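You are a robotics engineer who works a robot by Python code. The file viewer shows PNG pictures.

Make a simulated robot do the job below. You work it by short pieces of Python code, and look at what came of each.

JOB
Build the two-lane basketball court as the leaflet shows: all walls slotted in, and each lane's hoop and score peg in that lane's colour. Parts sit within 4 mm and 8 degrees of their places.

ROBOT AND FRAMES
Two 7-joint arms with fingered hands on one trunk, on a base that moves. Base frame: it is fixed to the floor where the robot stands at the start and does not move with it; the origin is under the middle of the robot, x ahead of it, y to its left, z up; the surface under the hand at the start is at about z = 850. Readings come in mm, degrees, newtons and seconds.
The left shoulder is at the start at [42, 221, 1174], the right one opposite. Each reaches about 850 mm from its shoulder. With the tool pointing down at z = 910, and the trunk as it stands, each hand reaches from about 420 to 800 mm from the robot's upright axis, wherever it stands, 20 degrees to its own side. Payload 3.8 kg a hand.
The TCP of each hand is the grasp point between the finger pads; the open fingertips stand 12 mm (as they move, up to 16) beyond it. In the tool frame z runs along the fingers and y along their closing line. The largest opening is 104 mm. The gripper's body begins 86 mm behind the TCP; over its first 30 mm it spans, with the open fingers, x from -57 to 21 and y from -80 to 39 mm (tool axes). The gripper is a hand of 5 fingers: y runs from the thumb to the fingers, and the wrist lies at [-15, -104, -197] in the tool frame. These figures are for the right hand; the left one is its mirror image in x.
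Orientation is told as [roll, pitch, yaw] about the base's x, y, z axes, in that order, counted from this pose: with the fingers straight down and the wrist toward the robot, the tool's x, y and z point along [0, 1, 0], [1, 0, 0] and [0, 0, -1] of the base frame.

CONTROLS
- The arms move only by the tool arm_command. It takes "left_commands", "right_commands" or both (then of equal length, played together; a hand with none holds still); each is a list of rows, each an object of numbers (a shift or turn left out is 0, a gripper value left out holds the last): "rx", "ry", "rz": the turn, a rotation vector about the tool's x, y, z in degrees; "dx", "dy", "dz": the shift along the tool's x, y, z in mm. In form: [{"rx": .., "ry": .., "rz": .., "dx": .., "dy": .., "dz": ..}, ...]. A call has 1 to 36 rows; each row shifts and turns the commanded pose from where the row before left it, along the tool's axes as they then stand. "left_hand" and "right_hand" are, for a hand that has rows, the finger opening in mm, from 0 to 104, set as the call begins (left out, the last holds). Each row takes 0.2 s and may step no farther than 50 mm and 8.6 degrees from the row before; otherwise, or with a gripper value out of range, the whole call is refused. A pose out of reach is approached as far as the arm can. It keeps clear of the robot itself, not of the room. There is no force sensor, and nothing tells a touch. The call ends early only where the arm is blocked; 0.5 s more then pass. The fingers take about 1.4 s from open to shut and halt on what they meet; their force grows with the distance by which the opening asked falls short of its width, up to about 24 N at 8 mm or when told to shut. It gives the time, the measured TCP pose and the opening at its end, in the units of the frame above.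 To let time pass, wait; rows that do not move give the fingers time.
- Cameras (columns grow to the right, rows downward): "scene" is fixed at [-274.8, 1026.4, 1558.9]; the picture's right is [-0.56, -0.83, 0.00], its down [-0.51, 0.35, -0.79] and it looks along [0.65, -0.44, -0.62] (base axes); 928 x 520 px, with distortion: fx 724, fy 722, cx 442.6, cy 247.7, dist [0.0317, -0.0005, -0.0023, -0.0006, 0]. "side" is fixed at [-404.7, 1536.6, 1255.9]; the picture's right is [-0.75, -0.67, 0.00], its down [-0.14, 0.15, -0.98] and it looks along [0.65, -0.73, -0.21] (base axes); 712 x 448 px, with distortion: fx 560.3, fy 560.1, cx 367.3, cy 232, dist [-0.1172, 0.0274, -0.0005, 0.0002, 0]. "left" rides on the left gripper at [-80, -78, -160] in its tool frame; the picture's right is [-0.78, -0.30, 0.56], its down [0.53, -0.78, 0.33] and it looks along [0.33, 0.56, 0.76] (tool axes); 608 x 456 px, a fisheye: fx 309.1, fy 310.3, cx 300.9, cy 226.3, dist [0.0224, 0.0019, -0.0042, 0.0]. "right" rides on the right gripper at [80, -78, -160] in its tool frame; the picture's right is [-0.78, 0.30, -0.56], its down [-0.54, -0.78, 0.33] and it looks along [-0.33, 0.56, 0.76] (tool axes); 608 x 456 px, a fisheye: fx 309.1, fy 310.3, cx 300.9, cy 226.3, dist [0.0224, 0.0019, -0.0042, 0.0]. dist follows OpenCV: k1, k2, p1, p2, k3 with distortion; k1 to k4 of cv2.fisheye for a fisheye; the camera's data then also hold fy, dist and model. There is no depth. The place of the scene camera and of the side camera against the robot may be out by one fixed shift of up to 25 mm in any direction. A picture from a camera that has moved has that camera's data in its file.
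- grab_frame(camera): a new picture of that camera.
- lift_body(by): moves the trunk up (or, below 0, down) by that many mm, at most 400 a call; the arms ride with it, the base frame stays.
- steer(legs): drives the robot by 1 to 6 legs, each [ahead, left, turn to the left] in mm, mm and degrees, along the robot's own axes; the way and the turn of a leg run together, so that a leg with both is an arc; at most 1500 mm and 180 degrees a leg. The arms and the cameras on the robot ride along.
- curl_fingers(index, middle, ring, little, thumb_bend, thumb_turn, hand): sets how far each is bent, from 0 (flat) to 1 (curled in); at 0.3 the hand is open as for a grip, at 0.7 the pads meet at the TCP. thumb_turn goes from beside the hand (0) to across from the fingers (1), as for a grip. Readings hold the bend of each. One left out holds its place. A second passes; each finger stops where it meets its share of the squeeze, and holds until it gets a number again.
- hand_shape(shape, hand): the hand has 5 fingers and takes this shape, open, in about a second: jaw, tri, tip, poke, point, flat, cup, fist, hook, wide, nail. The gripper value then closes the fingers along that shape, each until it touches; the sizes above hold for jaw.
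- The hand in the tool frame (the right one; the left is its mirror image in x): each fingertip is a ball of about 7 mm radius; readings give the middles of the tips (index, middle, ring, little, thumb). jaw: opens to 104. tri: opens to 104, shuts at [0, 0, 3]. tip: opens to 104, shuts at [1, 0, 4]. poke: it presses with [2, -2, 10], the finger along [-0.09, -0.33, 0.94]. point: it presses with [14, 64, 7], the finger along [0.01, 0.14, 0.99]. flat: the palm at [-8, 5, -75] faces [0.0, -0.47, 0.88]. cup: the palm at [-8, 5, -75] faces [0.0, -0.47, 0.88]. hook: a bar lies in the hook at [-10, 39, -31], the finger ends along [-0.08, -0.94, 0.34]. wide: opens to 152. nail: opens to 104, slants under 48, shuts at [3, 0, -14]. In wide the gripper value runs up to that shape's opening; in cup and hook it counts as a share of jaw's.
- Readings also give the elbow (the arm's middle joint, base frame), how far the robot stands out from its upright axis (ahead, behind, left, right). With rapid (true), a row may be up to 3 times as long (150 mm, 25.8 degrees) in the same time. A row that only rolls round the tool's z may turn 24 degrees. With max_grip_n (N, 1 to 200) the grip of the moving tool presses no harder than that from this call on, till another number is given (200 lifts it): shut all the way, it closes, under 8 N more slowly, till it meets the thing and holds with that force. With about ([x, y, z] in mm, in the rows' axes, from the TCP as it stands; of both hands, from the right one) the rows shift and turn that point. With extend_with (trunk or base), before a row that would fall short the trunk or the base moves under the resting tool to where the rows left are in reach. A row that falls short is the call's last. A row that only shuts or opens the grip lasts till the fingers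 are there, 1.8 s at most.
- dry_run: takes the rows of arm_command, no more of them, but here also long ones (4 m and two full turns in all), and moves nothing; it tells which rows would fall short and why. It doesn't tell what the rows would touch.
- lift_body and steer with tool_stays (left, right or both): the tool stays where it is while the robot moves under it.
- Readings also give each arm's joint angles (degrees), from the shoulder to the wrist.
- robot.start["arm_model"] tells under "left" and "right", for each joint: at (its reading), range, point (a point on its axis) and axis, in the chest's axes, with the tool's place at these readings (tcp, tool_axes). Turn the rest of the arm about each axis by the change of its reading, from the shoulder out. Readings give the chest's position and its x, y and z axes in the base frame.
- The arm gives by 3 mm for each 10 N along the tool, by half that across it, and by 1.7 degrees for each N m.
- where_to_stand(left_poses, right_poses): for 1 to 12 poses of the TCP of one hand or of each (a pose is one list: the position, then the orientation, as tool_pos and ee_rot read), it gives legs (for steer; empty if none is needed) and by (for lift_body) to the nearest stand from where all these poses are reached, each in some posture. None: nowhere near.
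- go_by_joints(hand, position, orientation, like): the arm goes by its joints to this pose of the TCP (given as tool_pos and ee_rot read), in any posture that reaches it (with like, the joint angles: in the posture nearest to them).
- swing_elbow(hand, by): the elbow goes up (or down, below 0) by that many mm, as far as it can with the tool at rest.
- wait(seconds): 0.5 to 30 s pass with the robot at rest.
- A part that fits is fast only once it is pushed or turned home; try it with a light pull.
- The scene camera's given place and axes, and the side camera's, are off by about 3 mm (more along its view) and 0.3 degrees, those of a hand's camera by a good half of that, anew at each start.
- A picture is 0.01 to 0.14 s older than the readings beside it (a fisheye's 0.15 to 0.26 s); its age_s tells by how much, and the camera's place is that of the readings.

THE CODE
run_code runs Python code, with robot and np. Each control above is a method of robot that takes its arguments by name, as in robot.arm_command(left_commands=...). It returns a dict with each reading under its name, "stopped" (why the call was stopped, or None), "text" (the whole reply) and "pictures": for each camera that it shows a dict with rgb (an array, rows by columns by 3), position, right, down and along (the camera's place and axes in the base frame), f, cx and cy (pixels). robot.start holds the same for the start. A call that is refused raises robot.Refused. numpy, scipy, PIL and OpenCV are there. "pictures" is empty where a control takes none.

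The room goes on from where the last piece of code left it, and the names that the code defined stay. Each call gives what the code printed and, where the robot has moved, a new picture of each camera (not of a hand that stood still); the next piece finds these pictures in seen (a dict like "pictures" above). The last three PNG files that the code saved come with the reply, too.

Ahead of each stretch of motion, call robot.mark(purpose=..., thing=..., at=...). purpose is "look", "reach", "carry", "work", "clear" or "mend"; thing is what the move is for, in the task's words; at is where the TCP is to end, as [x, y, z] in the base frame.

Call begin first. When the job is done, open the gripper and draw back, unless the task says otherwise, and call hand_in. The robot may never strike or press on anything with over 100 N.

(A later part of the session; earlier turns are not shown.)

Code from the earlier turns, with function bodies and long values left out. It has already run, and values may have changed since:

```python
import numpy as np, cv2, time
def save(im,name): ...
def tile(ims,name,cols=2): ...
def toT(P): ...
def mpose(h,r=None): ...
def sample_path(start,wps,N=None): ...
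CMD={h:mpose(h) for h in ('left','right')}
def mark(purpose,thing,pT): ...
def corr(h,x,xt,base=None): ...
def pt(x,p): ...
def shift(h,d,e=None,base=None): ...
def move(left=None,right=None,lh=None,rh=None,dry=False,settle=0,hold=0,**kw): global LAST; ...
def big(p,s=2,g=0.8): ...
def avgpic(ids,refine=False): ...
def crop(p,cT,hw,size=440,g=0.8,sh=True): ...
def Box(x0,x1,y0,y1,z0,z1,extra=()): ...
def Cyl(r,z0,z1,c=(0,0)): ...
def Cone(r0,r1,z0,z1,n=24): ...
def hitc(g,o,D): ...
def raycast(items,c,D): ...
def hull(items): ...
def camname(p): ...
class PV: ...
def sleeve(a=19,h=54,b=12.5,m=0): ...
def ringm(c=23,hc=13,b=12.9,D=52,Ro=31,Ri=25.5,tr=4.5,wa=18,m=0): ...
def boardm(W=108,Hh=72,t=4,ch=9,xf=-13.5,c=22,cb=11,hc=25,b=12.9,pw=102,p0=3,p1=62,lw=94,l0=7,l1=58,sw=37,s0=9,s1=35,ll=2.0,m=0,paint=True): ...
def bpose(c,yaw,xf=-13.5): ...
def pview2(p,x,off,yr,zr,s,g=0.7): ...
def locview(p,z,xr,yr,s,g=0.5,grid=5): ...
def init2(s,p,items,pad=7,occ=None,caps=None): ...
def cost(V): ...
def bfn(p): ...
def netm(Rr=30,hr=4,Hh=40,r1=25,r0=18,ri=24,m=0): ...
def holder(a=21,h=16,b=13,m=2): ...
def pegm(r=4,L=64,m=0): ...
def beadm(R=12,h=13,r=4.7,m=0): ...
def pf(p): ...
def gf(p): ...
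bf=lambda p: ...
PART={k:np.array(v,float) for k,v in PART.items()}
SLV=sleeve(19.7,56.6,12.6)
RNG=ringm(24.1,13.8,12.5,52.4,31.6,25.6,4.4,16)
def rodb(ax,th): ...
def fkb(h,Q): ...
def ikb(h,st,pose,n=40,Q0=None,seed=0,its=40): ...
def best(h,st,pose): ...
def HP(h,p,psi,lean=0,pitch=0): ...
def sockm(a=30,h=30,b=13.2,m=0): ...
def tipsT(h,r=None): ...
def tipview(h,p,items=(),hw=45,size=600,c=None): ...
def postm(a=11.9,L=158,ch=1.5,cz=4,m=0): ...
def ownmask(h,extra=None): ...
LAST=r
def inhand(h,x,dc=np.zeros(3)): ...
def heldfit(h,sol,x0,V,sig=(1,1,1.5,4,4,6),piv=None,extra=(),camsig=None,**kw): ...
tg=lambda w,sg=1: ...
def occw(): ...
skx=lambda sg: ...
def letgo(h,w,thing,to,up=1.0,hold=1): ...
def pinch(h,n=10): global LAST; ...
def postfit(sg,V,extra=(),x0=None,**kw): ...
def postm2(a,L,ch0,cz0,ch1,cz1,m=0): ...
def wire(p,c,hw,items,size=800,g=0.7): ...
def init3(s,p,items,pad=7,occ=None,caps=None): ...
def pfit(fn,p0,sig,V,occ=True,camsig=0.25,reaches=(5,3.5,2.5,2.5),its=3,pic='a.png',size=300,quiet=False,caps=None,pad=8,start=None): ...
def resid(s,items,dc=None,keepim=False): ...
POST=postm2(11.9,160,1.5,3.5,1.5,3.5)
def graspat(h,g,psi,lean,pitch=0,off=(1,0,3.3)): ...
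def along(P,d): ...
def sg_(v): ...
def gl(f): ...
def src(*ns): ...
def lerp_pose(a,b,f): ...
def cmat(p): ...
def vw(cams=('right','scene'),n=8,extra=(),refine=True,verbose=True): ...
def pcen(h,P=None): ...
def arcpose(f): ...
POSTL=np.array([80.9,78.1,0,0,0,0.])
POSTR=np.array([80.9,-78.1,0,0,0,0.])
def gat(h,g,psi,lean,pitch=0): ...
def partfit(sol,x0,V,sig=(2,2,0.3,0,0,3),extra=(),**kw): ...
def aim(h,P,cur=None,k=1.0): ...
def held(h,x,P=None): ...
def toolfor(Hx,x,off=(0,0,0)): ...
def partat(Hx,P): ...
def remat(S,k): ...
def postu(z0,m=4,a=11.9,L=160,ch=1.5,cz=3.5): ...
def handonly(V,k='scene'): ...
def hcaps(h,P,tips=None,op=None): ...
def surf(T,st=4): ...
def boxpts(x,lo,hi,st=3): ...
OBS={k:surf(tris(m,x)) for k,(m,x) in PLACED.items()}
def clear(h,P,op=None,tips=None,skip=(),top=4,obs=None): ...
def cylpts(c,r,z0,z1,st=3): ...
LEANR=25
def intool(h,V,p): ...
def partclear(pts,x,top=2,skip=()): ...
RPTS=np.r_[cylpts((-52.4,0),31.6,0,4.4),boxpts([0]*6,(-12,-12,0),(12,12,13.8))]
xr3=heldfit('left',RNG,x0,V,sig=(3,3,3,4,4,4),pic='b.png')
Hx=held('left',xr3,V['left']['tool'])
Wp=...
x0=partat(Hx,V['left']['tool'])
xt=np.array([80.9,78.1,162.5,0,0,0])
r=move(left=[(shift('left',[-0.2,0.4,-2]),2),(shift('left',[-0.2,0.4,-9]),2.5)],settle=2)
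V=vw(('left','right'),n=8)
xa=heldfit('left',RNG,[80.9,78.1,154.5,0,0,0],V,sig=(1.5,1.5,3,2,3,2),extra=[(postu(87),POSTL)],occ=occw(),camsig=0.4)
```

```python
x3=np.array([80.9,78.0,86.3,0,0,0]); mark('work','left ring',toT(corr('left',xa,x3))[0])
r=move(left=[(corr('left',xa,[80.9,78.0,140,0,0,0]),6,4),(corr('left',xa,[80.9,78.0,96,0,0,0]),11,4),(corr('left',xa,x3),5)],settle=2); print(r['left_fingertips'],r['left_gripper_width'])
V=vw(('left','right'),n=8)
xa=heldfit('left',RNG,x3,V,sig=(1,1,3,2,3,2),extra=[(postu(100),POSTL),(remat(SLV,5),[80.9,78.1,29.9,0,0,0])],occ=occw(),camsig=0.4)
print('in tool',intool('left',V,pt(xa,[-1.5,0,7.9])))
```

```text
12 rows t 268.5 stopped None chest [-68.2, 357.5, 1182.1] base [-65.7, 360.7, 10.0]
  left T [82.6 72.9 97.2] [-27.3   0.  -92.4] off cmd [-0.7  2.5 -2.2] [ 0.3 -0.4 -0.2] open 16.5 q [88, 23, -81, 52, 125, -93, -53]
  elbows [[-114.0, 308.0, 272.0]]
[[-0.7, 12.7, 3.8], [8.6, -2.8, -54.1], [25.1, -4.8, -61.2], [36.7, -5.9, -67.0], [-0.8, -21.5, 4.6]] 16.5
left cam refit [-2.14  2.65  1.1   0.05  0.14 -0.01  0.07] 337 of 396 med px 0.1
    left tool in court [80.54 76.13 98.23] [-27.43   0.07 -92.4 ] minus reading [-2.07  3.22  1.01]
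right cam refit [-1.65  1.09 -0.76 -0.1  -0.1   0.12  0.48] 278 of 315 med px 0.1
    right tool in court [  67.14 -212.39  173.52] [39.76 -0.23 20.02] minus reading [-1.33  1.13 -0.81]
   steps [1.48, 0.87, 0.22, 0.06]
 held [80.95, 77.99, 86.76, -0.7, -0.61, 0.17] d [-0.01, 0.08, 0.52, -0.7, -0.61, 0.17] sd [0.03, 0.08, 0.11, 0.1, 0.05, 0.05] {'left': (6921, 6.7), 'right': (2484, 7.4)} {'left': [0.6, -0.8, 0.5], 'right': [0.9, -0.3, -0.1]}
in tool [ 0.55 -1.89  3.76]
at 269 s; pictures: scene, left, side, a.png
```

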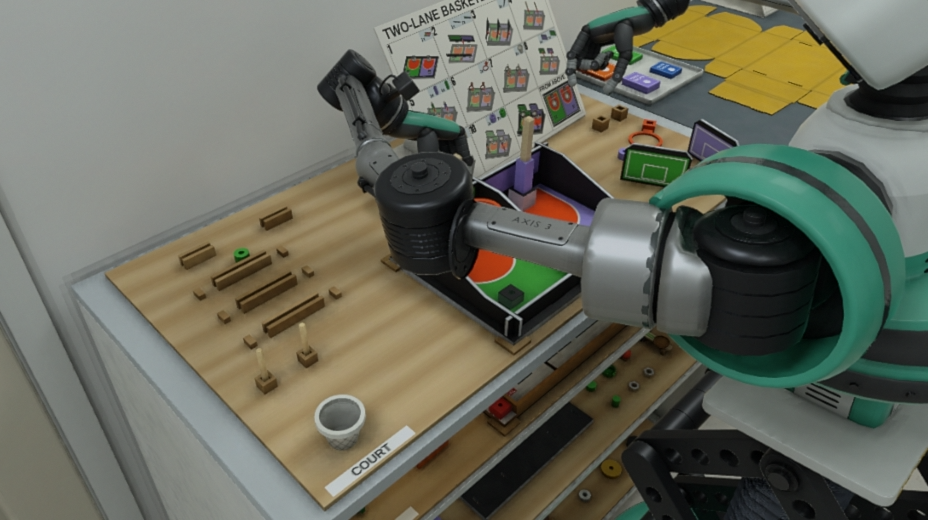

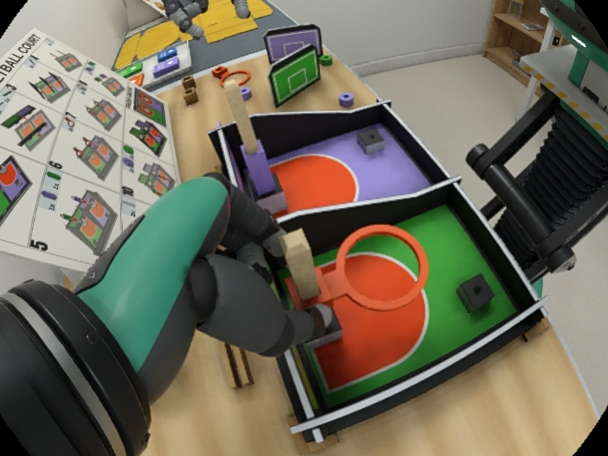

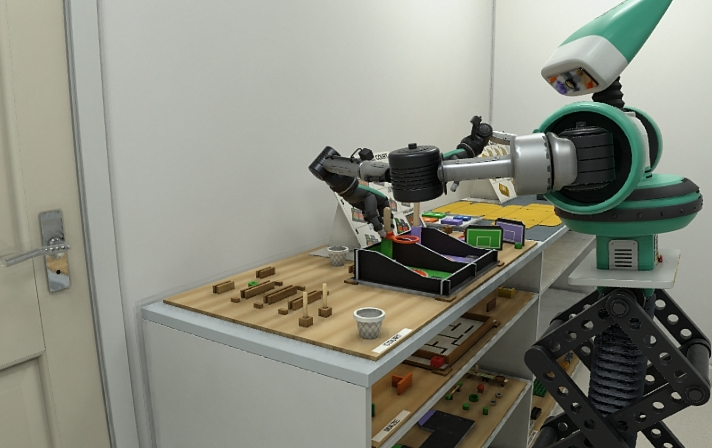

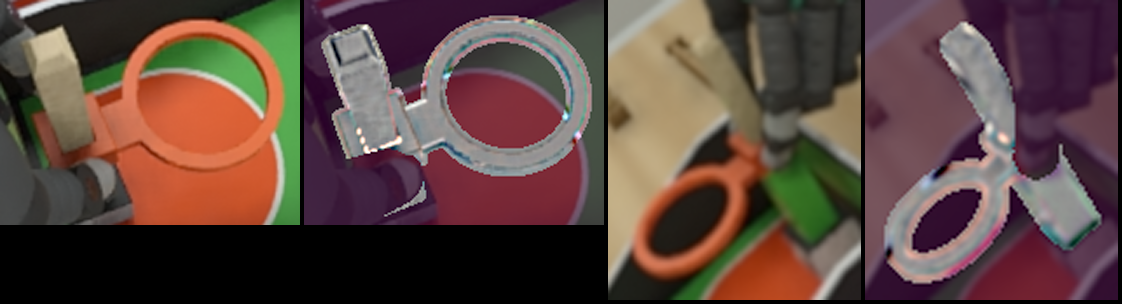

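```python
OBS['ringL']=pt([80.9,78.1,86.4,0,0,0],RPTS); 
OB2=dict(OBS); OB2['ringR']=pt([80.9,-78.1,86.4,0,0,0],RPTS)
OB2['colL']=boxpts([80.9,78.1,86.4,0,0,0],(-12,-12,0),(12,12,13.8)); OB2['colR']=boxpts([80.9,-78.1,86.4,0,0,0],(-12,-12,0),(12,12,13.8))
for h,c in (('left',(28.5,78.1)),('left',(28.5,-78.1)),('right',(28.5,-78.1))):
  for lean in (-15,0,15):
    for psi in ((-90,-70,-55,45,60) if h=='left' else (90,70,55,-45,-60)):
        P_=gat(h,(c[0],c[1],97),psi,lean); b_=best(h,(-427,1),P_)
        print(h,c[1],lean,psi,None if b_ is None else round(b_[0]),clear(h,P_,op=70,tips=LAST[h+'_fingertips'],skip=('ringL','ringR'),top=2,obs=OB2))
for k in('N1','N2'):
  for lean in (-15,0,15):
    for psi in (-90,-60,-30,0):
        P_=gat('left',(PART[k][0],PART[k][1],29.5),psi,lean); b_=best('left',(-427,1),P_)
        print(k,lean,psi,None if b_ is None else round(b_[0]),clear('left',P_,op=76,skip=(k,),top=2))
```

```text
left 78.1 -15 -90 28 [(9.9, 'postL', 'lit2'), (39.3, 'sw1', 'th2')]
left 78.1 -15 -70 21 [(-2.0, 'postL', 'lit1'), (27.7, 'colL', 'idx2')]
left 78.1 -15 -55 18 [(-5.2, 'postL', 'lit1'), (17.5, 'colL', 'idx2')]
left 78.1 -15 45 8 [(-3.0, 'postL', 'idx1'), (8.5, 'colL', 'idx2')]
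left 78.1 -15 60 5 [(0.2, 'postL', 'idx1'), (18.4, 'colL', 'idx2')]
left 78.1 0 -90 41 [(-3.4, 'postL', 'lit2'), (32.9, 'colL', 'lit1')]
left 78.1 0 -70 32 [(-10.1, 'postL', 'lit1'), (27.8, 'colL', 'idx2')]
left 78.1 0 -55 26 [(-9.7, 'postL', 'lit1'), (17.6, 'colL', 'idx2')]
left 78.1 0 45 9 [(10.5, 'colL', 'idx2'), (10.9, 'postL', 'idx1')]
left 78.1 0 60 3 [(18.2, 'postL', 'idx1'), (21.0, 'colL', 'idx2')]
left 78.1 15 -90 41 [(-8.5, 'postL', 'lit2'), (20.1, 'colL', 'lit1')]
left 78.1 15 -70 43 [(-10.0, 'postL', 'ring1'), (17.7, 'colL', 'lit1')]
left 78.1 15 -55 35 [(-9.6, 'postL', 'ring1'), (16.7, 'colL', 'idx2')]
left 78.1 15 45 19 [(11.0, 'colL', 'idx2'), (15.7, 'slvL', 'idx2')]
left 78.1 15 60 11 [(21.5, 'colL', 'idx2'), (25.7, 'slvL', 'idx2')]
left -78.1 -15 -90 39 [(9.9, 'postR', 'lit2'), (38.8, 'sw3', 'idx2')]
left -78.1 -15 -70 34 [(-2.0, 'postR', 'lit1'), (27.7, 'colR', 'idx2')]
left -78.1 -15 -55 33 [(-5.2, 'postR', 'lit1'), (17.5, 'colR', 'idx2')]
left -78.1 -15 45 9 [(-3.0, 'postR', 'idx1'), (8.5, 'colR', 'idx2')]
left -78.1 -15 60 4 [(0.2, 'postR', 'idx1'), (18.4, 'colR', 'idx2')]
left -78.1 0 -90 48 [(-3.4, 'postR', 'lit2'), (32.9, 'colR', 'lit1')]
left -78.1 0 -70 43 [(-10.1, 'postR', 'lit1'), (27.8, 'colR', 'idx2')]
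left -78.1 0 -55 38 [(-9.7, 'postR', 'lit1'), (17.6, 'colR', 'idx2')]
left -78.1 0 45 9 [(10.5, 'colR', 'idx2'), (10.9, 'postR', 'idx1')]
left -78.1 0 60 6 [(18.2, 'postR', 'idx1'), (21.0, 'colR', 'idx2')]
left -78.1 15 -90 42 [(-8.5, 'postR', 'lit2'), (20.1, 'colR', 'lit1')]
left -78.1 15 -70 50 [(-10.0, 'postR', 'ring1'), (17.7, 'colR', 'lit1')]
left -78.1 15 -55 44 [(-9.6, 'postR', 'ring1'), (16.7, 'colR', 'idx2')]
left -78.1 15 45 17 [(11.0, 'colR', 'idx2'), (15.7, 'slvR', 'idx2')]
left -78.1 15 60 9 [(21.5, 'colR', 'idx2'), (25.7, 'slvR', 'idx2')]
right -78.1 -15 90 28 [(8.6, 'postR', 'lit2'), (39.4, 'sw3', 'th2')]
right -78.1 -15 70 21 [(-2.0, 'postR', 'lit1'), (27.7, 'colR', 'idx2')]
right -78.1 -15 55 18 [(-5.2, 'postR', 'lit1'), (17.5, 'colR', 'idx2')]
right -78.1 -15 -45 8 [(-3.0, 'postR', 'idx1'), (8.5, 'colR', 'idx2')]
right -78.1 -15 -60 5 [(0.2, 'postR', 'idx1'), (18.4, 'colR', 'idx2')]
right -78.1 0 90 41 [(-4.6, 'postR', 'lit2'), (31.4, 'colR', 'ring2')]
right -78.1 0 70 32 [(-10.1, 'postR', 'lit1'), (27.8, 'colR', 'idx2')]
right -78.1 0 55 26 [(-9.7, 'postR', 'lit1'), (17.6, 'colR', 'idx2')]
right -78.1 0 -45 9 [(10.5, 'colR', 'idx2'), (10.9, 'postR', 'idx1')]
right -78.1 0 -60 3 [(18.2, 'postR', 'idx1'), (21.0, 'colR', 'idx2')]
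right -78.1 15 90 41 [(-9.3, 'postR', 'lit2'), (20.1, 'colR', 'lit1')]
right -78.1 15 70 44 [(-10.0, 'postR', 'ring1'), (17.7, 'colR', 'lit1')]
right -78.1 15 55 35 [(-9.7, 'postR', 'ring2'), (16.7, 'colR', 'idx2')]
right -78.1 15 -45 19 [(11.0, 'colR', 'idx2'), (15.7, 'slvR', 'idx2')]
right -78.1 15 -60 12 [(21.5, 'colR', 'idx2'), (25.7, 'slvR', 'idx2')]
N1 -15 -90 40 [(-1.8, 'leaf', 'idx1'), (38.6, 'postL', 'cam')]
N1 -15 -60 47 [(-9.0, 'postL', 'cam'), (0.2, 'leaf', 'idx1')]
N1 -15 -30 44 [(-1.6, 'leaf', 'palm1'), (38.9, 'postL', 'wrist')]
N1 -15 0 34 [(2.6, 'leaf', 'palm1'), (53.4, 'postR', 'cam')]
N1 0 -90 None [(2.8, 'leaf', 'idx1'), (72.5, 'postL', 'cam')]
N1 0 -60 40 [(11.3, 'leaf', 'idx1'), (32.7, 'postL', 'cam')]
N1 0 -30 46 [(18.2, 'leaf', 'palm1'), (48.0, 'postL', 'cam')]
N1 0 0 43 [(26.8, 'leaf', 'palm1'), (44.0, 'postL', 'wrist')]
N1 15 -90 None [(10.9, 'leaf', 'idx1'), (109.1, 'sw2', 'idx2')]
N1 15 -60 None [(26.0, 'leaf', 'idx1'), (76.7, 'postL', 'cam')]
N1 15 -30 46 [(39.7, 'leaf', 'idx1'), (60.4, 'postL', 'cam')]
N1 15 0 50 [(42.0, 'leaf', 'th2'), (45.7, 'postL', 'wrist')]
N2 -15 -90 36 [(84.6, 'G1', 'lit1'), (93.7, 'G2', 'lit1')]
N2 -15 -60 23 [(79.8, 'G2', 'lit1'), (82.9, 'G1', 'lit1')]
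N2 -15 -30 11 [(69.8, 'G1', 'idx2'), (76.2, 'G2', 'idx2')]
N2 -15 0 4 [(64.4, 'G2', 'idx2'), (69.4, 'G1', 'idx2')]
N2 0 -90 37 [(69.2, 'G1', 'lit1'), (79.7, 'G2', 'lit1')]
N2 0 -60 34 [(64.4, 'G2', 'lit1'), (72.8, 'G1', 'lit1')]
N2 0 -30 22 [(69.8, 'G1', 'idx2'), (69.8, 'G2', 'lit1')]
N2 0 0 11 [(64.4, 'G2', 'idx2'), (69.3, 'G1', 'idx2')]
N2 15 -90 26 [(56.7, 'G1', 'lit1'), (66.3, 'G2', 'lit1')]
N2 15 -60 35 [(52.1, 'G2', 'lit1'), (66.2, 'G1', 'lit1')]
N2 15 -30 34 [(64.0, 'G2', 'lit1'), (69.8, 'G1', 'idx2')]
N2 15 0 20 [(64.4, 'G2', 'idx2'), (69.3, 'G1', 'idx2')]
at 269 s; pictures: none, as the robot has not moved
```

```python
for h,c in (('left',(28.5,78.1)),('left',(28.5,-78.1))):
  for lean in (-10,0,10):
    for psi in (-100,-110,-120,-130):
        P_=gat(h,(c[0],c[1],97),psi,lean); b_=best(h,(-427,1),P_)
        print(h,c[1],lean,psi,None if b_ is None else (round(b_[0]),np.round(b_[1][[3,5]]).tolist()),clear(h,P_,op=70,tips=LAST[h+'_fingertips'],skip=('ringL','ringR'),top=2,obs=OB2))
```

```text
left 78.1 -10 -100 (36, [108.0, -74.0]) [(9.0, 'postL', 'lit2'), (34.3, 'colL', 'th2')]
left 78.1 -10 -110 (41, [103.0, -73.0]) [(11.3, 'postL', 'lit2'), (27.9, 'colL', 'th2')]
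left 78.1 -10 -120 (43, [98.0, -70.0]) [(14.3, 'postL', 'lit2'), (21.1, 'colL', 'th2')]
left 78.1 -10 -130 (38, [93.0, -77.0]) [(14.2, 'colL', 'th2'), (17.7, 'postL', 'lit3')]
left 78.1 0 -100 (45, [99.0, -69.0]) [(-0.1, 'postL', 'lit2'), (34.3, 'colL', 'th2')]
left 78.1 0 -110 (41, [94.0, -72.0]) [(1.9, 'postL', 'lit3'), (27.8, 'colL', 'th2')]
left 78.1 0 -120 (36, [89.0, -79.0]) [(6.2, 'postL', 'lit3'), (21.1, 'colL', 'th2')]
left 78.1 0 -130 (32, [85.0, -83.0]) [(11.8, 'postL', 'lit3'), (14.1, 'colL', 'th2')]
left 78.1 10 -100 (39, [89.0, -74.0]) [(-8.6, 'postL', 'lit3'), (28.5, 'colL', 'lit1')]
left 78.1 10 -110 (34, [84.0, -81.0]) [(-3.7, 'postL', 'lit3'), (27.4, 'colL', 'th2')]
left 78.1 10 -120 (30, [79.0, -85.0]) [(4.3, 'postL', 'lit3'), (20.6, 'colL', 'th2')]
left 78.1 10 -130 (24, [75.0, -91.0]) [(5.3, 'postL', 'th1'), (13.5, 'colL', 'th2')]
left -78.1 -10 -100 (47, [97.0, -64.0]) [(9.0, 'postR', 'lit2'), (34.3, 'colR', 'th2')]
left -78.1 -10 -110 (48, [92.0, -56.0]) [(11.3, 'postR', 'lit2'), (27.9, 'colR', 'th2')]
left -78.1 -10 -120 (45, [87.0, -63.0]) [(14.3, 'postR', 'lit2'), (21.1, 'colR', 'th2')]
left -78.1 -10 -130 (42, [81.0, -70.0]) [(14.2, 'colR', 'th2'), (17.7, 'postR', 'lit3')]
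left -78.1 0 -100 (45, [87.0, -59.0]) [(-0.1, 'postR', 'lit2'), (34.3, 'colR', 'th2')]
left -78.1 0 -110 (42, [81.0, -66.0]) [(1.9, 'postR', 'lit3'), (27.8, 'colR', 'th2')]
left -78.1 0 -120 (39, [75.0, -73.0]) [(6.2, 'postR', 'lit3'), (21.1, 'colR', 'th2')]
left -78.1 0 -130 (35, [69.0, -80.0]) [(11.8, 'postR', 'lit3'), (14.1, 'colR', 'th2')]
left -78.1 10 -100 (40, [76.0, -68.0]) [(-8.6, 'postR', 'lit3'), (28.5, 'colR', 'lit1')]
left -78.1 10 -110 (36, [69.0, -75.0]) [(-3.7, 'postR', 'lit3'), (27.4, 'colR', 'th2')]
left -78.1 10 -120 (31, [62.0, -83.0]) [(4.3, 'postR', 'lit3'), (20.6, 'colR', 'th2')]
left -78.1 10 -130 (26, [55.0, -87.0]) [(5.3, 'postR', 'th1'), (13.5, 'colR', 'th2')]
at 269 s; pictures: none, as the robot has not moved
```

```python
PKL=HP('left',(160,185,165),-72,15)
Wp=[(along(CMD['left'],[0,0,-75]),22,25),(PKL,35)]
print([clear('left',P_,op=46,top=1) for P_ in sample_path(CMD['left'],Wp)], best('left',(-427,1),PKL)[0])
letgo('left',46,'left ring',toT(PKL)[0],up=1.0,hold=1)
Wp=[(along(CMD['left'],[0,0,-75]),22,25),(PKL,35)]
r=move(left=Wp,settle=2)
V=vw(('left','right','scene'),n=8)
RINGL=partfit(RNG,[80.9,78.1,86.4,0,0,0],V,sig=(.7,.7,2,2,3,3),extra=[(postu(100),POSTL),(remat(SLV,5),[80.9,78.1,29.9,0,0,0])],occ=occw())
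xr=np.array(PART['RR'],float)
G=gat('right',pt(xr,[-1.5,0,10.3]),xr[5]+90,LEANR); b_=best('right',(-427,1),G); print(toT(G),round(b_[0]),np.round(b_[1]),clear('right',G,op=44))
```

```text
[[(2.7, 'ringL', 'th2')], [(9.6, 'postL', 'th2')], [(15.9, 'postL', 'th2')], [(29.3, 'postL', 'idx2')], [(36.8, 'postL', 'idx2')], [(56.3, 'postL', 'idx2')], [(84.6, 'postL', 'idx2')], [(92.2, 'sw1', 'idx2')]] 32.05463953519374
2 rows t 270.4 stopped None chest [-68.0, 357.6, 1182.1] base [-65.7, 360.7, 10.0]
  left T [82.8 73.  97.5] [-27.3   0.  -92.4] off cmd [-0.5  2.5 -2.9] [ 0.3 -0.4 -0.2] open 45.3 q [88, 23, -81, 52, 125, -93, -53]
  elbows [[-114.0, 308.0, 272.0]]
  tips [[0.1, 30.4, 3.8], [9.5, -3.4, -47.1], [25.7, -7.4, -56.2], [36.5, -8.7, -62.6], [-0.2, -30.5, 3.5]]
10 rows t 272.5 stopped None chest [-67.1, 358.7, 1178.5] base [-65.7, 360.6, 10.0]
  left T [160.7 187.1 163.4] [-14.7  -0.2 -72.2] off cmd [ 0.7  2.1 -1.6] [ 0.3 -0.2 -0.2] open 45.9 q [97, 35, -82, 51, 123, -86, -51]
  elbows [[-132.0, 367.0, 314.0]]
left cam refit [-1.42  1.1   1.02 -0.05  0.43 -0.22  0.17] 275 of 334 med px 0.08
    left tool in court [157.92 188.24 163.98] [-15.1   -0.05 -72.42] minus reading [-2.77  1.15  0.55]
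right cam refit [-1.78  1.35 -0.89 -0.09 -0.11  0.1   0.48] 272 of 315 med px 0.1
    right tool in court [  67.1  -212.2   173.51] [39.77 -0.25 20.  ] minus reading [-1.35  1.42 -0.92]
scene cam refit [-1.27 -0.33 -0.24 -0.01  0.01 -0.01  0.22] 129 of 234 med px 0.08
   steps [3.46, 1.08, 0.26, 0.18, 0.2]
 part [81.66, 78.21, 86.92, -0.09, -3.02, -0.02] sd [0.06, 0.15, 0.15, 0.11, 0.08, 0.08] {'left': (4572, 7.6), 'right': (2861, 7.8)} {'left': [0.3, -0.2, 0.1], 'right': [0.6, 0.1, -0.2]}
(array([  87.69, -459.59,    3.25]), array([25. ,  0. , 26.9])) 43 [ 56.  65. -51.  53. 120. -72. -45.] [(71.9, 'PB', 'th2'), (87.8, 'leaf', 'idx2'), (100.4, 'pb2', 'idx2'), (160.2, 'GB', 'th2')]
at 273 s; pictures: scene, left, side, a.png
```

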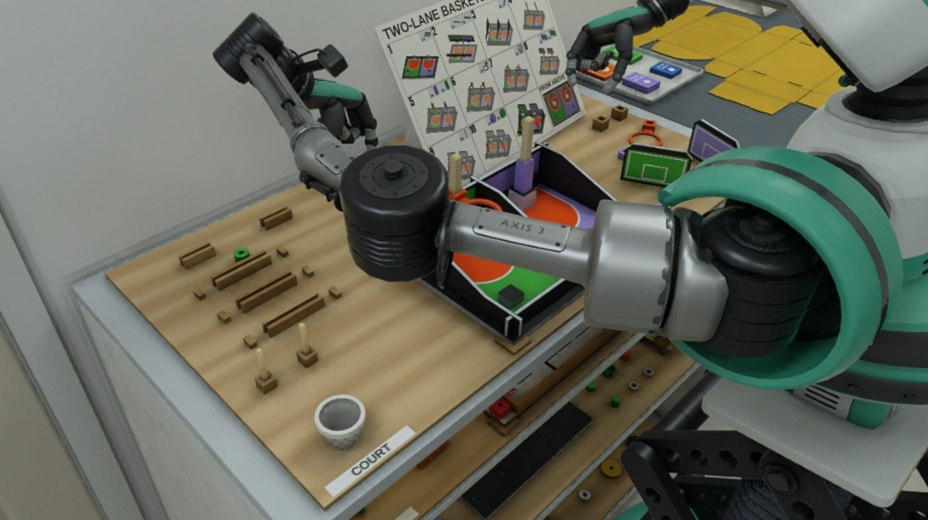

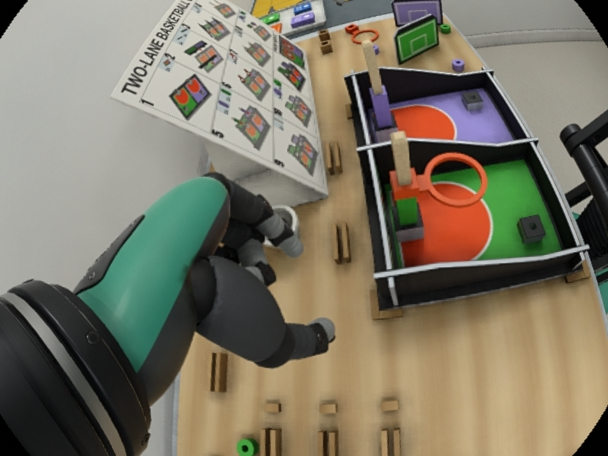

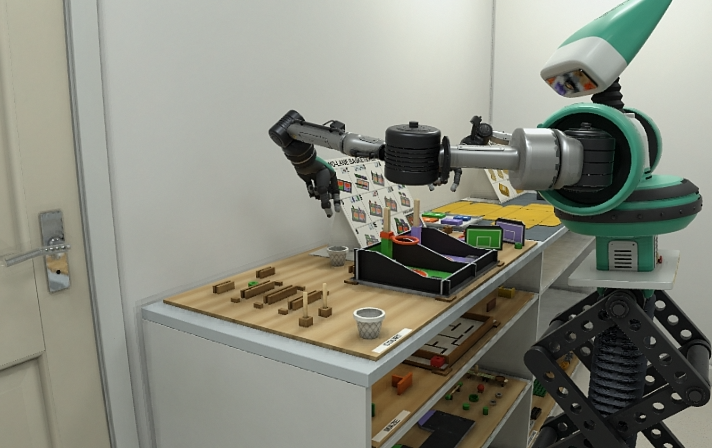

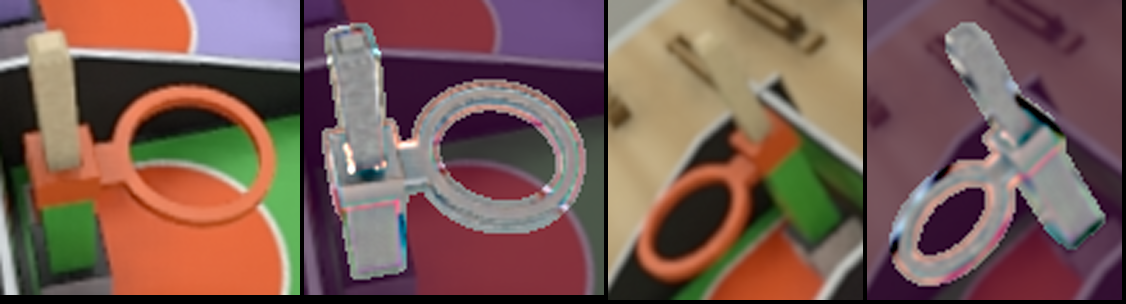

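```python
for k in('P1','P2'): OBS['hold'+k]=boxpts(PART[k],(-13,-13,0),(13,13,22))
print(clear('right',G,op=46))
Wp=[(HP('right',(78,-400,110),25,28),40,40),(along(G,[0,0,-36]),25)]
print([clear('right',P_,op=46,top=1) for P_ in sample_path(CMD['right'],Wp)])
mark('reach','right ring',toT(G)[0])
r=move(right=Wp,settle=2); print(r['right_fingertips'])
V=vw(('right',),n=8,refine=False)
xr=partfit(RNG,PART['RR'],V,sig=(2,2,1.5,0,0,3))
```

```text
[(10.2, 'holdP2', 'ring1'), (36.3, 'holdP1', 'idx2'), (71.3, 'PB', 'th2'), (86.9, 'leaf', 'idx2')]
[[(99.2, 'GB', 'th2')], [(83.6, 'GB', 'th2')], [(80.0, 'GB', 'th2')], [(90.1, 'GB', 'th2')], [(88.6, 'PB', 'th2')], [(70.0, 'PB', 'th2')], [(61.8, 'PB', 'th2')], [(57.5, 'holdP1', 'idx2')], [(41.3, 'holdP2', 'idx2')], [(25.7, 'holdP2', 'idx2')], [(19.4, 'holdP2', 'idx2')]]
13 rows t 276.0 stopped None chest [-67.1, 358.8, 1178.5] base [-65.7, 360.7, 10.0]
  right T [  95.  -473.8   36.3] [25.   0.2 27.1] off cmd [ 0.5 -0.6  0.4] [-0.   0.2  0.2] open 44.7 q [64, 64, -53, 49, 118, -77, -44]
  elbows [[-256.0, -472.0, 238.0]]
[[-0.5, 28.2, 4.1], [-8.4, -4.5, -47.0], [-25.0, -7.2, -55.6], [-37.9, -8.1, -62.6], [0.7, -30.2, 2.8]]
   steps [1.88, 0.98, 1.49, 0.15, 0.1]
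 part [87.41, -462.15, -10.35, 0.0, 0.0, -63.26] sd [0.06, 0.07, 0.16, 0.0, 0.0, 0.07] {'right': (4648, 5.3)} {}
at 276 s; pictures: scene, right, side, a.png
```

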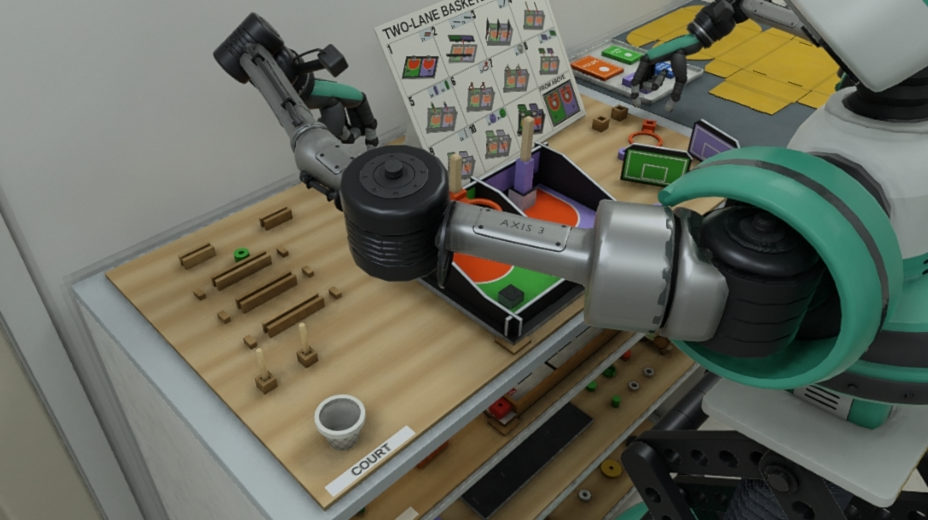

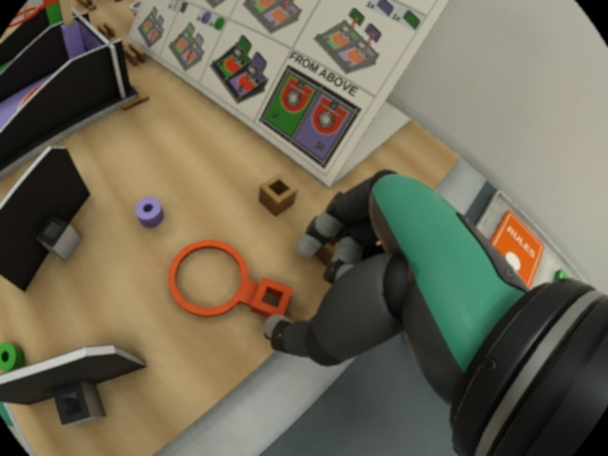

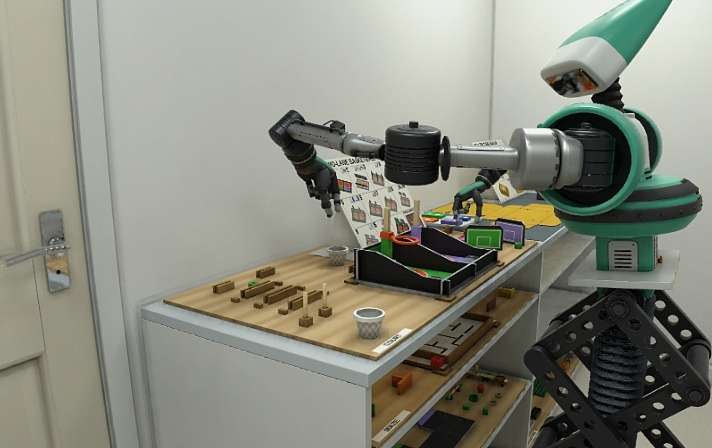

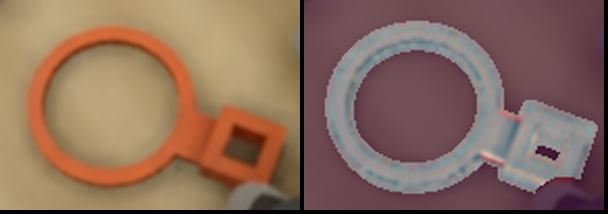

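```python
G=gat('right',pt(xr,[-1.5,0,10.0]),xr[5]+90,LEANR)
r=move(right=[(aim('right',G),14)],settle=2,rh=40); print(r['right_fingertips'])
V=vw(('right',),n=6,refine=False)
xr=partfit(RNG,xr,V,pic=None,sig=(2,2,1.5,0,0,3))
print('pinch centre',pcen('right'),'collar',pt(xr,[-1.5,0,10]),'in tool',intool('right',V,pt(xr,[-1.5,0,10])))
save(tipview('right',V['right'],[(RNG[:1],xr)],hw=50),'a.png')
```

```text
6 rows t 277.3 stopped None chest [-67.9, 360.0, 1179.2] base [-65.7, 360.7, 10.0]
  right T [  86.7 -460.6    3.7] [25.1 -0.2 26.5] off cmd [-0.4  1.1  1.6] [ 0.1 -0.  -0. ] open 39.5 q [59, 66, -56, 53, 123, -71, -45]
  elbows [[-266.0, -476.0, 231.0]]
[[0.4, 27.1, 4.3], [-8.4, -4.5, -47.0], [-24.4, -7.4, -55.1], [-36.0, -8.4, -62.4], [-0.1, -28.3, 2.9]]
   steps [0.95, 0.39, 0.19, 0.04]
 part [87.55, -461.25, -9.67, 0.0, 0.0, -63.24] sd [0.05, 0.05, 0.11, 0.0, 0.0, 0.05] {'right': (6122, 5.6)} {}
pinch centre [  85.4  -459.4     0.53] collar [  86.87 -459.91    0.33] in tool [-0.94  0.48  3.31]
at 277 s; pictures: scene, right, side, a.png
```

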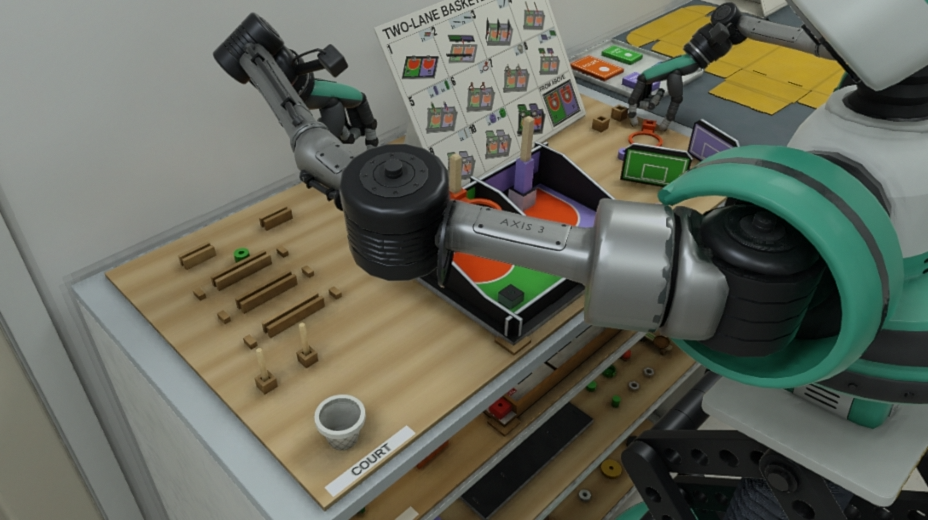

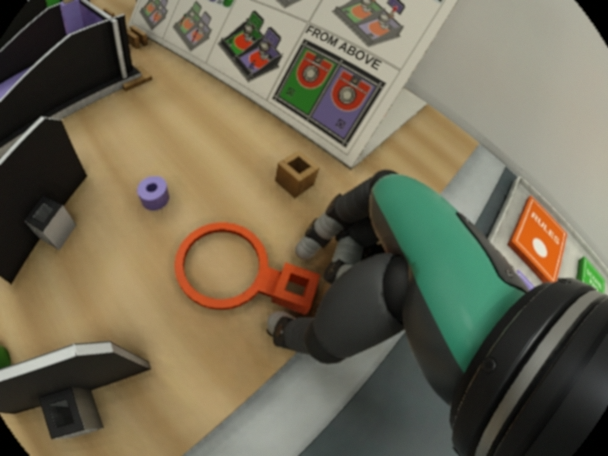

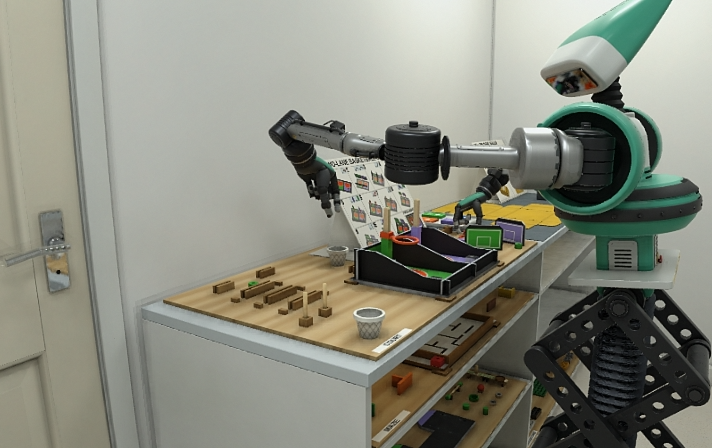

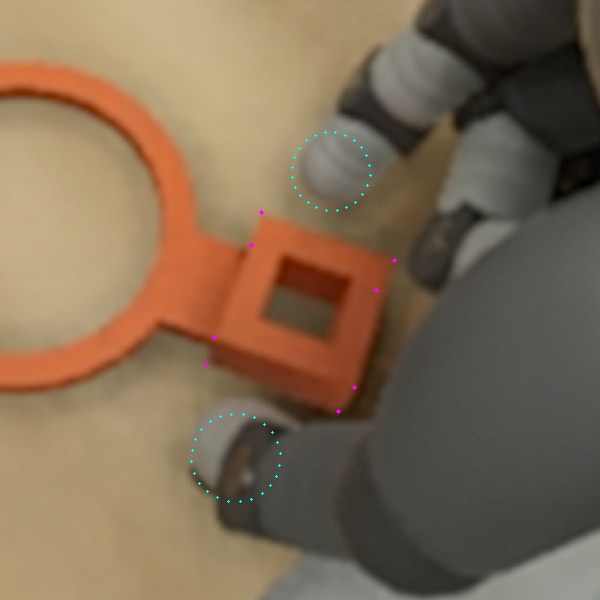

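```python
Hx=held('right',xr)
r=pinch('right',7)
mark('carry','right ring',toT(toolfor(Hx,[80.9,-78.1,86.4,0,0,0]))[0])
r=move(right=[(shift('right',[0,0,4]),2),(shift('right',[0,0,18]),7)],settle=3); print(r['right_fingertips'],r['right_gripper_width'])
V=vw(('right',),n=6,refine=False)
xr3=heldfit('right',RNG,partat(Hx,mpose('right')),V,sig=(3,3,3,4,4,4),pic='b.png')
print('pinch centre',pcen('right'),'collar',pt(xr3,[-1.5,0,10]),'in tool',intool('right',V,pt(xr3,[-1.5,0,10])))
Hx=held('right',xr3)
Wp=[(shift('right',[0,0,15]),12,10),(toolfor(Hx,[80,-330,135,0,0,-35]),32,60),(toolfor(Hx,[78,-110,184,0,0,-3]),32,25),(toolfor(Hx,[80.9,-78.1,168,0,0,0],[1.0,-1.3,0]),12)]
for P_ in sample_path(CMD['right'],Wp): x_=partat(Hx,P_); print(np.round(x_),clear('right',P_,top=1),partclear(RPTS,x_))
r=move(right=Wp,dry=True)
```

```text
pinch t 278.6 open 20.4 [[-0.7, 15.5, 3.5], [-9.8, -3.8, -49.6], [-25.3, -6.7, -56.8], [-35.3, -8.0, -62.9], [0.7, -17.9, 2.7]] None
8 rows t 280.4 stopped None chest [-68.0, 360.0, 1179.2] base [-65.7, 360.7, 10.0]
  right T [  86.8 -461.5   20.5] [25.  -0.3 26.5] off cmd [-0.2  0.3  0.4] [-0.  -0.1 -0. ] open 19.1 q [60, 67, -55, 55, 122, -72, -43]
  elbows [[-268.0, -476.0, 239.0]]
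[[-0.7, 15.5, 3.5], [-7.8, -2.5, -59.1], [-25.5, -5.0, -65.3], [-37.6, -5.9, -70.1], [0.7, -17.9, 2.7]] 19.1
   steps [1.24, 1.35, 0.28, 0.14]
 held [87.67, -461.7, 6.05, 0.51, -0.65, -63.14] d [-0.17, 0.45, -1.12, -0.3, -0.61, 0.11] sd [0.1, 0.08, 0.22, 0.13, 0.2, 0.11] {'right': (5144, 5.0)} {}
pinch centre [  85.19 -460.82   17.71] collar [  86.87 -460.3    16.03] in tool [-0.97  0.53  4.52]
[  88. -462.   12.    0.   -1.  -63.] [(30.9, 'holdP2', 'ring1')] [(36.9, 'pb2'), (38.1, 'holdP2')]
[  87. -449.   32.    0.   -1.  -60.] [(42.8, 'holdP2', 'idx2')] [(36.3, 'pb2'), (43.5, 'holdP2')]
[  86. -425.   53.    0.   -0.  -55.] [(59.1, 'holdP1', 'idx2')] [(48.0, 'pb2'), (55.0, 'PB')]
[  84. -401.   73.    0.   -0.  -50.] [(76.7, 'holdP1', 'idx2')] [(58.3, 'GB'), (66.7, 'PB')]
[  83. -377.   94.    0.   -0.  -45.] [(93.1, 'PB', 'th2')] [(48.0, 'GB'), (85.7, 'PB')]
[  82. -352.  114.    0.   -0.  -40.] [(102.0, 'GB', 'idx2')] [(52.9, 'GB'), (109.3, 'PB')]
[  80. -324.  130.    0.   -0.  -35.] [(98.0, 'GB', 'idx2')] [(66.7, 'GB'), (123.0, 'sw3')]
[  80. -295.  142.    0.   -0.  -30.] [(97.8, 'GB', 'th2')] [(78.7, 'GB'), (109.9, 'sw3')]
[  79. -264.  150.    0.    0.  -25.] [(99.9, 'GB', 'th2')] [(86.8, 'GB'), (98.9, 'sw3')]
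[  79. -233.  157.    0.    0.  -21.] [(102.5, 'bw', 'idx2')] [(93.4, 'sw3'), (97.2, 'GB')]
[  79. -202.  163.    0.    0.  -16.] [(94.0, 'postR', 'idx2')] [(81.8, 'postR'), (94.9, 'sw3')]
[  79. -171.  170.    0.    0.  -12.] [(65.4, 'postR', 'idx2')] [(59.3, 'postR'), (99.1, 'slvR')]
[  78. -140.  177.    0.    0.   -7.] [(40.0, 'postR', 'idx2')] [(41.5, 'postR'), (96.2, 'slvR')]
[  79. -113.  180.   -0.    0.   -4.] [(24.0, 'postR', 'idx2')] [(26.0, 'postR'), (94.2, 'slvR')]
[ 80. -95. 176.  -0.   0.  -2.] [(16.9, 'postR', 'idx2')] [(15.9, 'postR'), (89.3, 'slvR')]
[ 81. -84. 170.  -0.   0.  -0.] [(11.7, 'postR', 'idx2')] [(10.5, 'postR'), (83.9, 'slvR')]
[ 82. -79. 168.  -0.   0.   0.] [(10.5, 'postR', 'idx2')] [(8.2, 'postR'), (81.4, 'slvR')]
17 rows; every row is in reach
right fingertips at the last pose, as now bent (base frame): [[444.0, 385.0, 1048.0], [481.0, 373.0, 1101.0], [499.0, 373.0, 1099.0], [512.0, 374.0, 1098.0], [450.0, 351.0, 1049.0]]
at 280 s; pictures: scene, right, side, b.png
```

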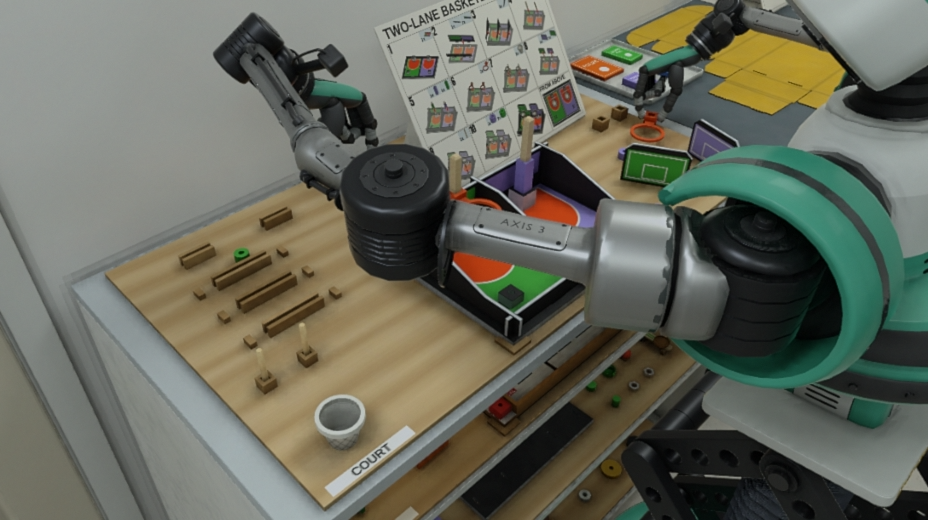

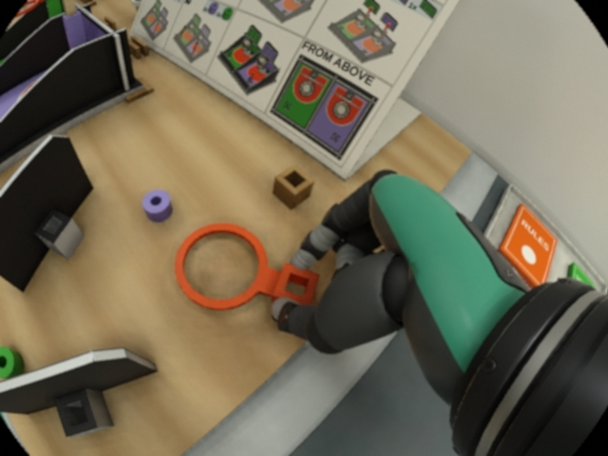

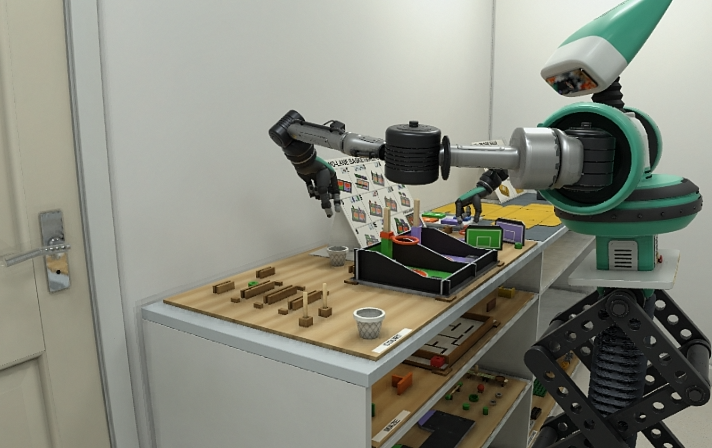

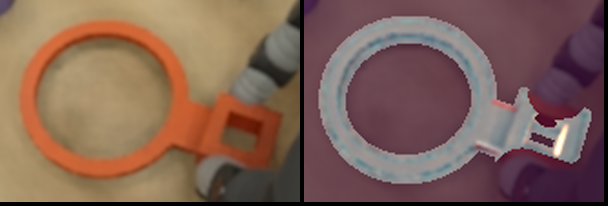

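```python
Wp=[(shift('right',[0,0,15]),10,10),(toolfor(Hx,[80,-330,135,0,0,-35]),27,60),(toolfor(Hx,[78,-110,184,0,0,-3]),27,25),(toolfor(Hx,[80.9,-78.1,168,0,0,0],[1.0,-1.3,0]),10)]
r=move(right=Wp,settle=3); print(r['right_fingertips'],r['right_gripper_width'])
V=vw(('right','left','scene'),n=8)
x0=partat(Hx,V['right']['tool']); print(x0)
xa=heldfit('right',RNG,x0,V,sig=(1.5,1.5,1.5,2,3,3),extra=[(postu(87),POSTR)],occ=occw(),camsig=0.5)
tile([wire(V[k],(60,-78,165),70,[(RNG,xa),(POST,POSTR)],size=560) for k in ('right','left','scene')],'b.png',3)
```

```text
23 rows t 285.1 stopped None chest [-67.5, 359.2, 1179.3] base [-65.7, 360.6, 10.0]
  right T [ 79.9 -77.8 181.5] [25.8  0.4 89.4] off cmd [-1.6  2.2 -1. ] [ 0.2  0.2 -0.2] open 19.3 q [88, 24, -62, 58, 115, -101, -40]
  elbows [[-114.0, -315.0, 277.0]]
[[-0.7, 15.5, 3.5], [-7.8, -2.5, -59.1], [-25.5, -5.0, -65.3], [-37.6, -5.9, -70.1], [0.7, -17.9, 2.7]] 19.3
right cam refit [-2.59  0.49  0.78 -0.06 -0.25  0.14  0.34] 313 of 384 med px 0.08
    right tool in court [ 77.96 -77.14 182.18] [25.56  0.5  89.54] minus reading [-1.92  0.62  0.66]
left cam refit [-1.84  0.64  0.99  0.09  0.24 -0.05  0.16] 280 of 334 med px 0.09
    left tool in court [158.26 188.28 164.05] [-14.87  -0.01 -72.24] minus reading [-2.42  1.28  0.62]
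scene cam refit [-1.32 -0.22 -0.17 -0.01  0.   -0.01  0.22] 131 of 234 med px 0.08
[ 78.4  -76.69 167.69  -0.29  -0.08  -0.1 ]
   steps [2.07, 1.86, 0.82, 0.27, 0.08]
 held [81.2, -78.62, 167.75, -0.39, -0.15, 0.27] d [2.8, -1.91, 0.06, -0.11, -0.07, 0.37] sd [0.12, 0.14, 0.22, 0.11, 0.07, 0.08] {'right': (5224, 5.8), 'left': (2350, 11.6), 'scene': (1780, 10.4)} {'right': [0.3, -1.5, -0.1]}
at 285 s; pictures: scene, right, side, a.png, b.png
```

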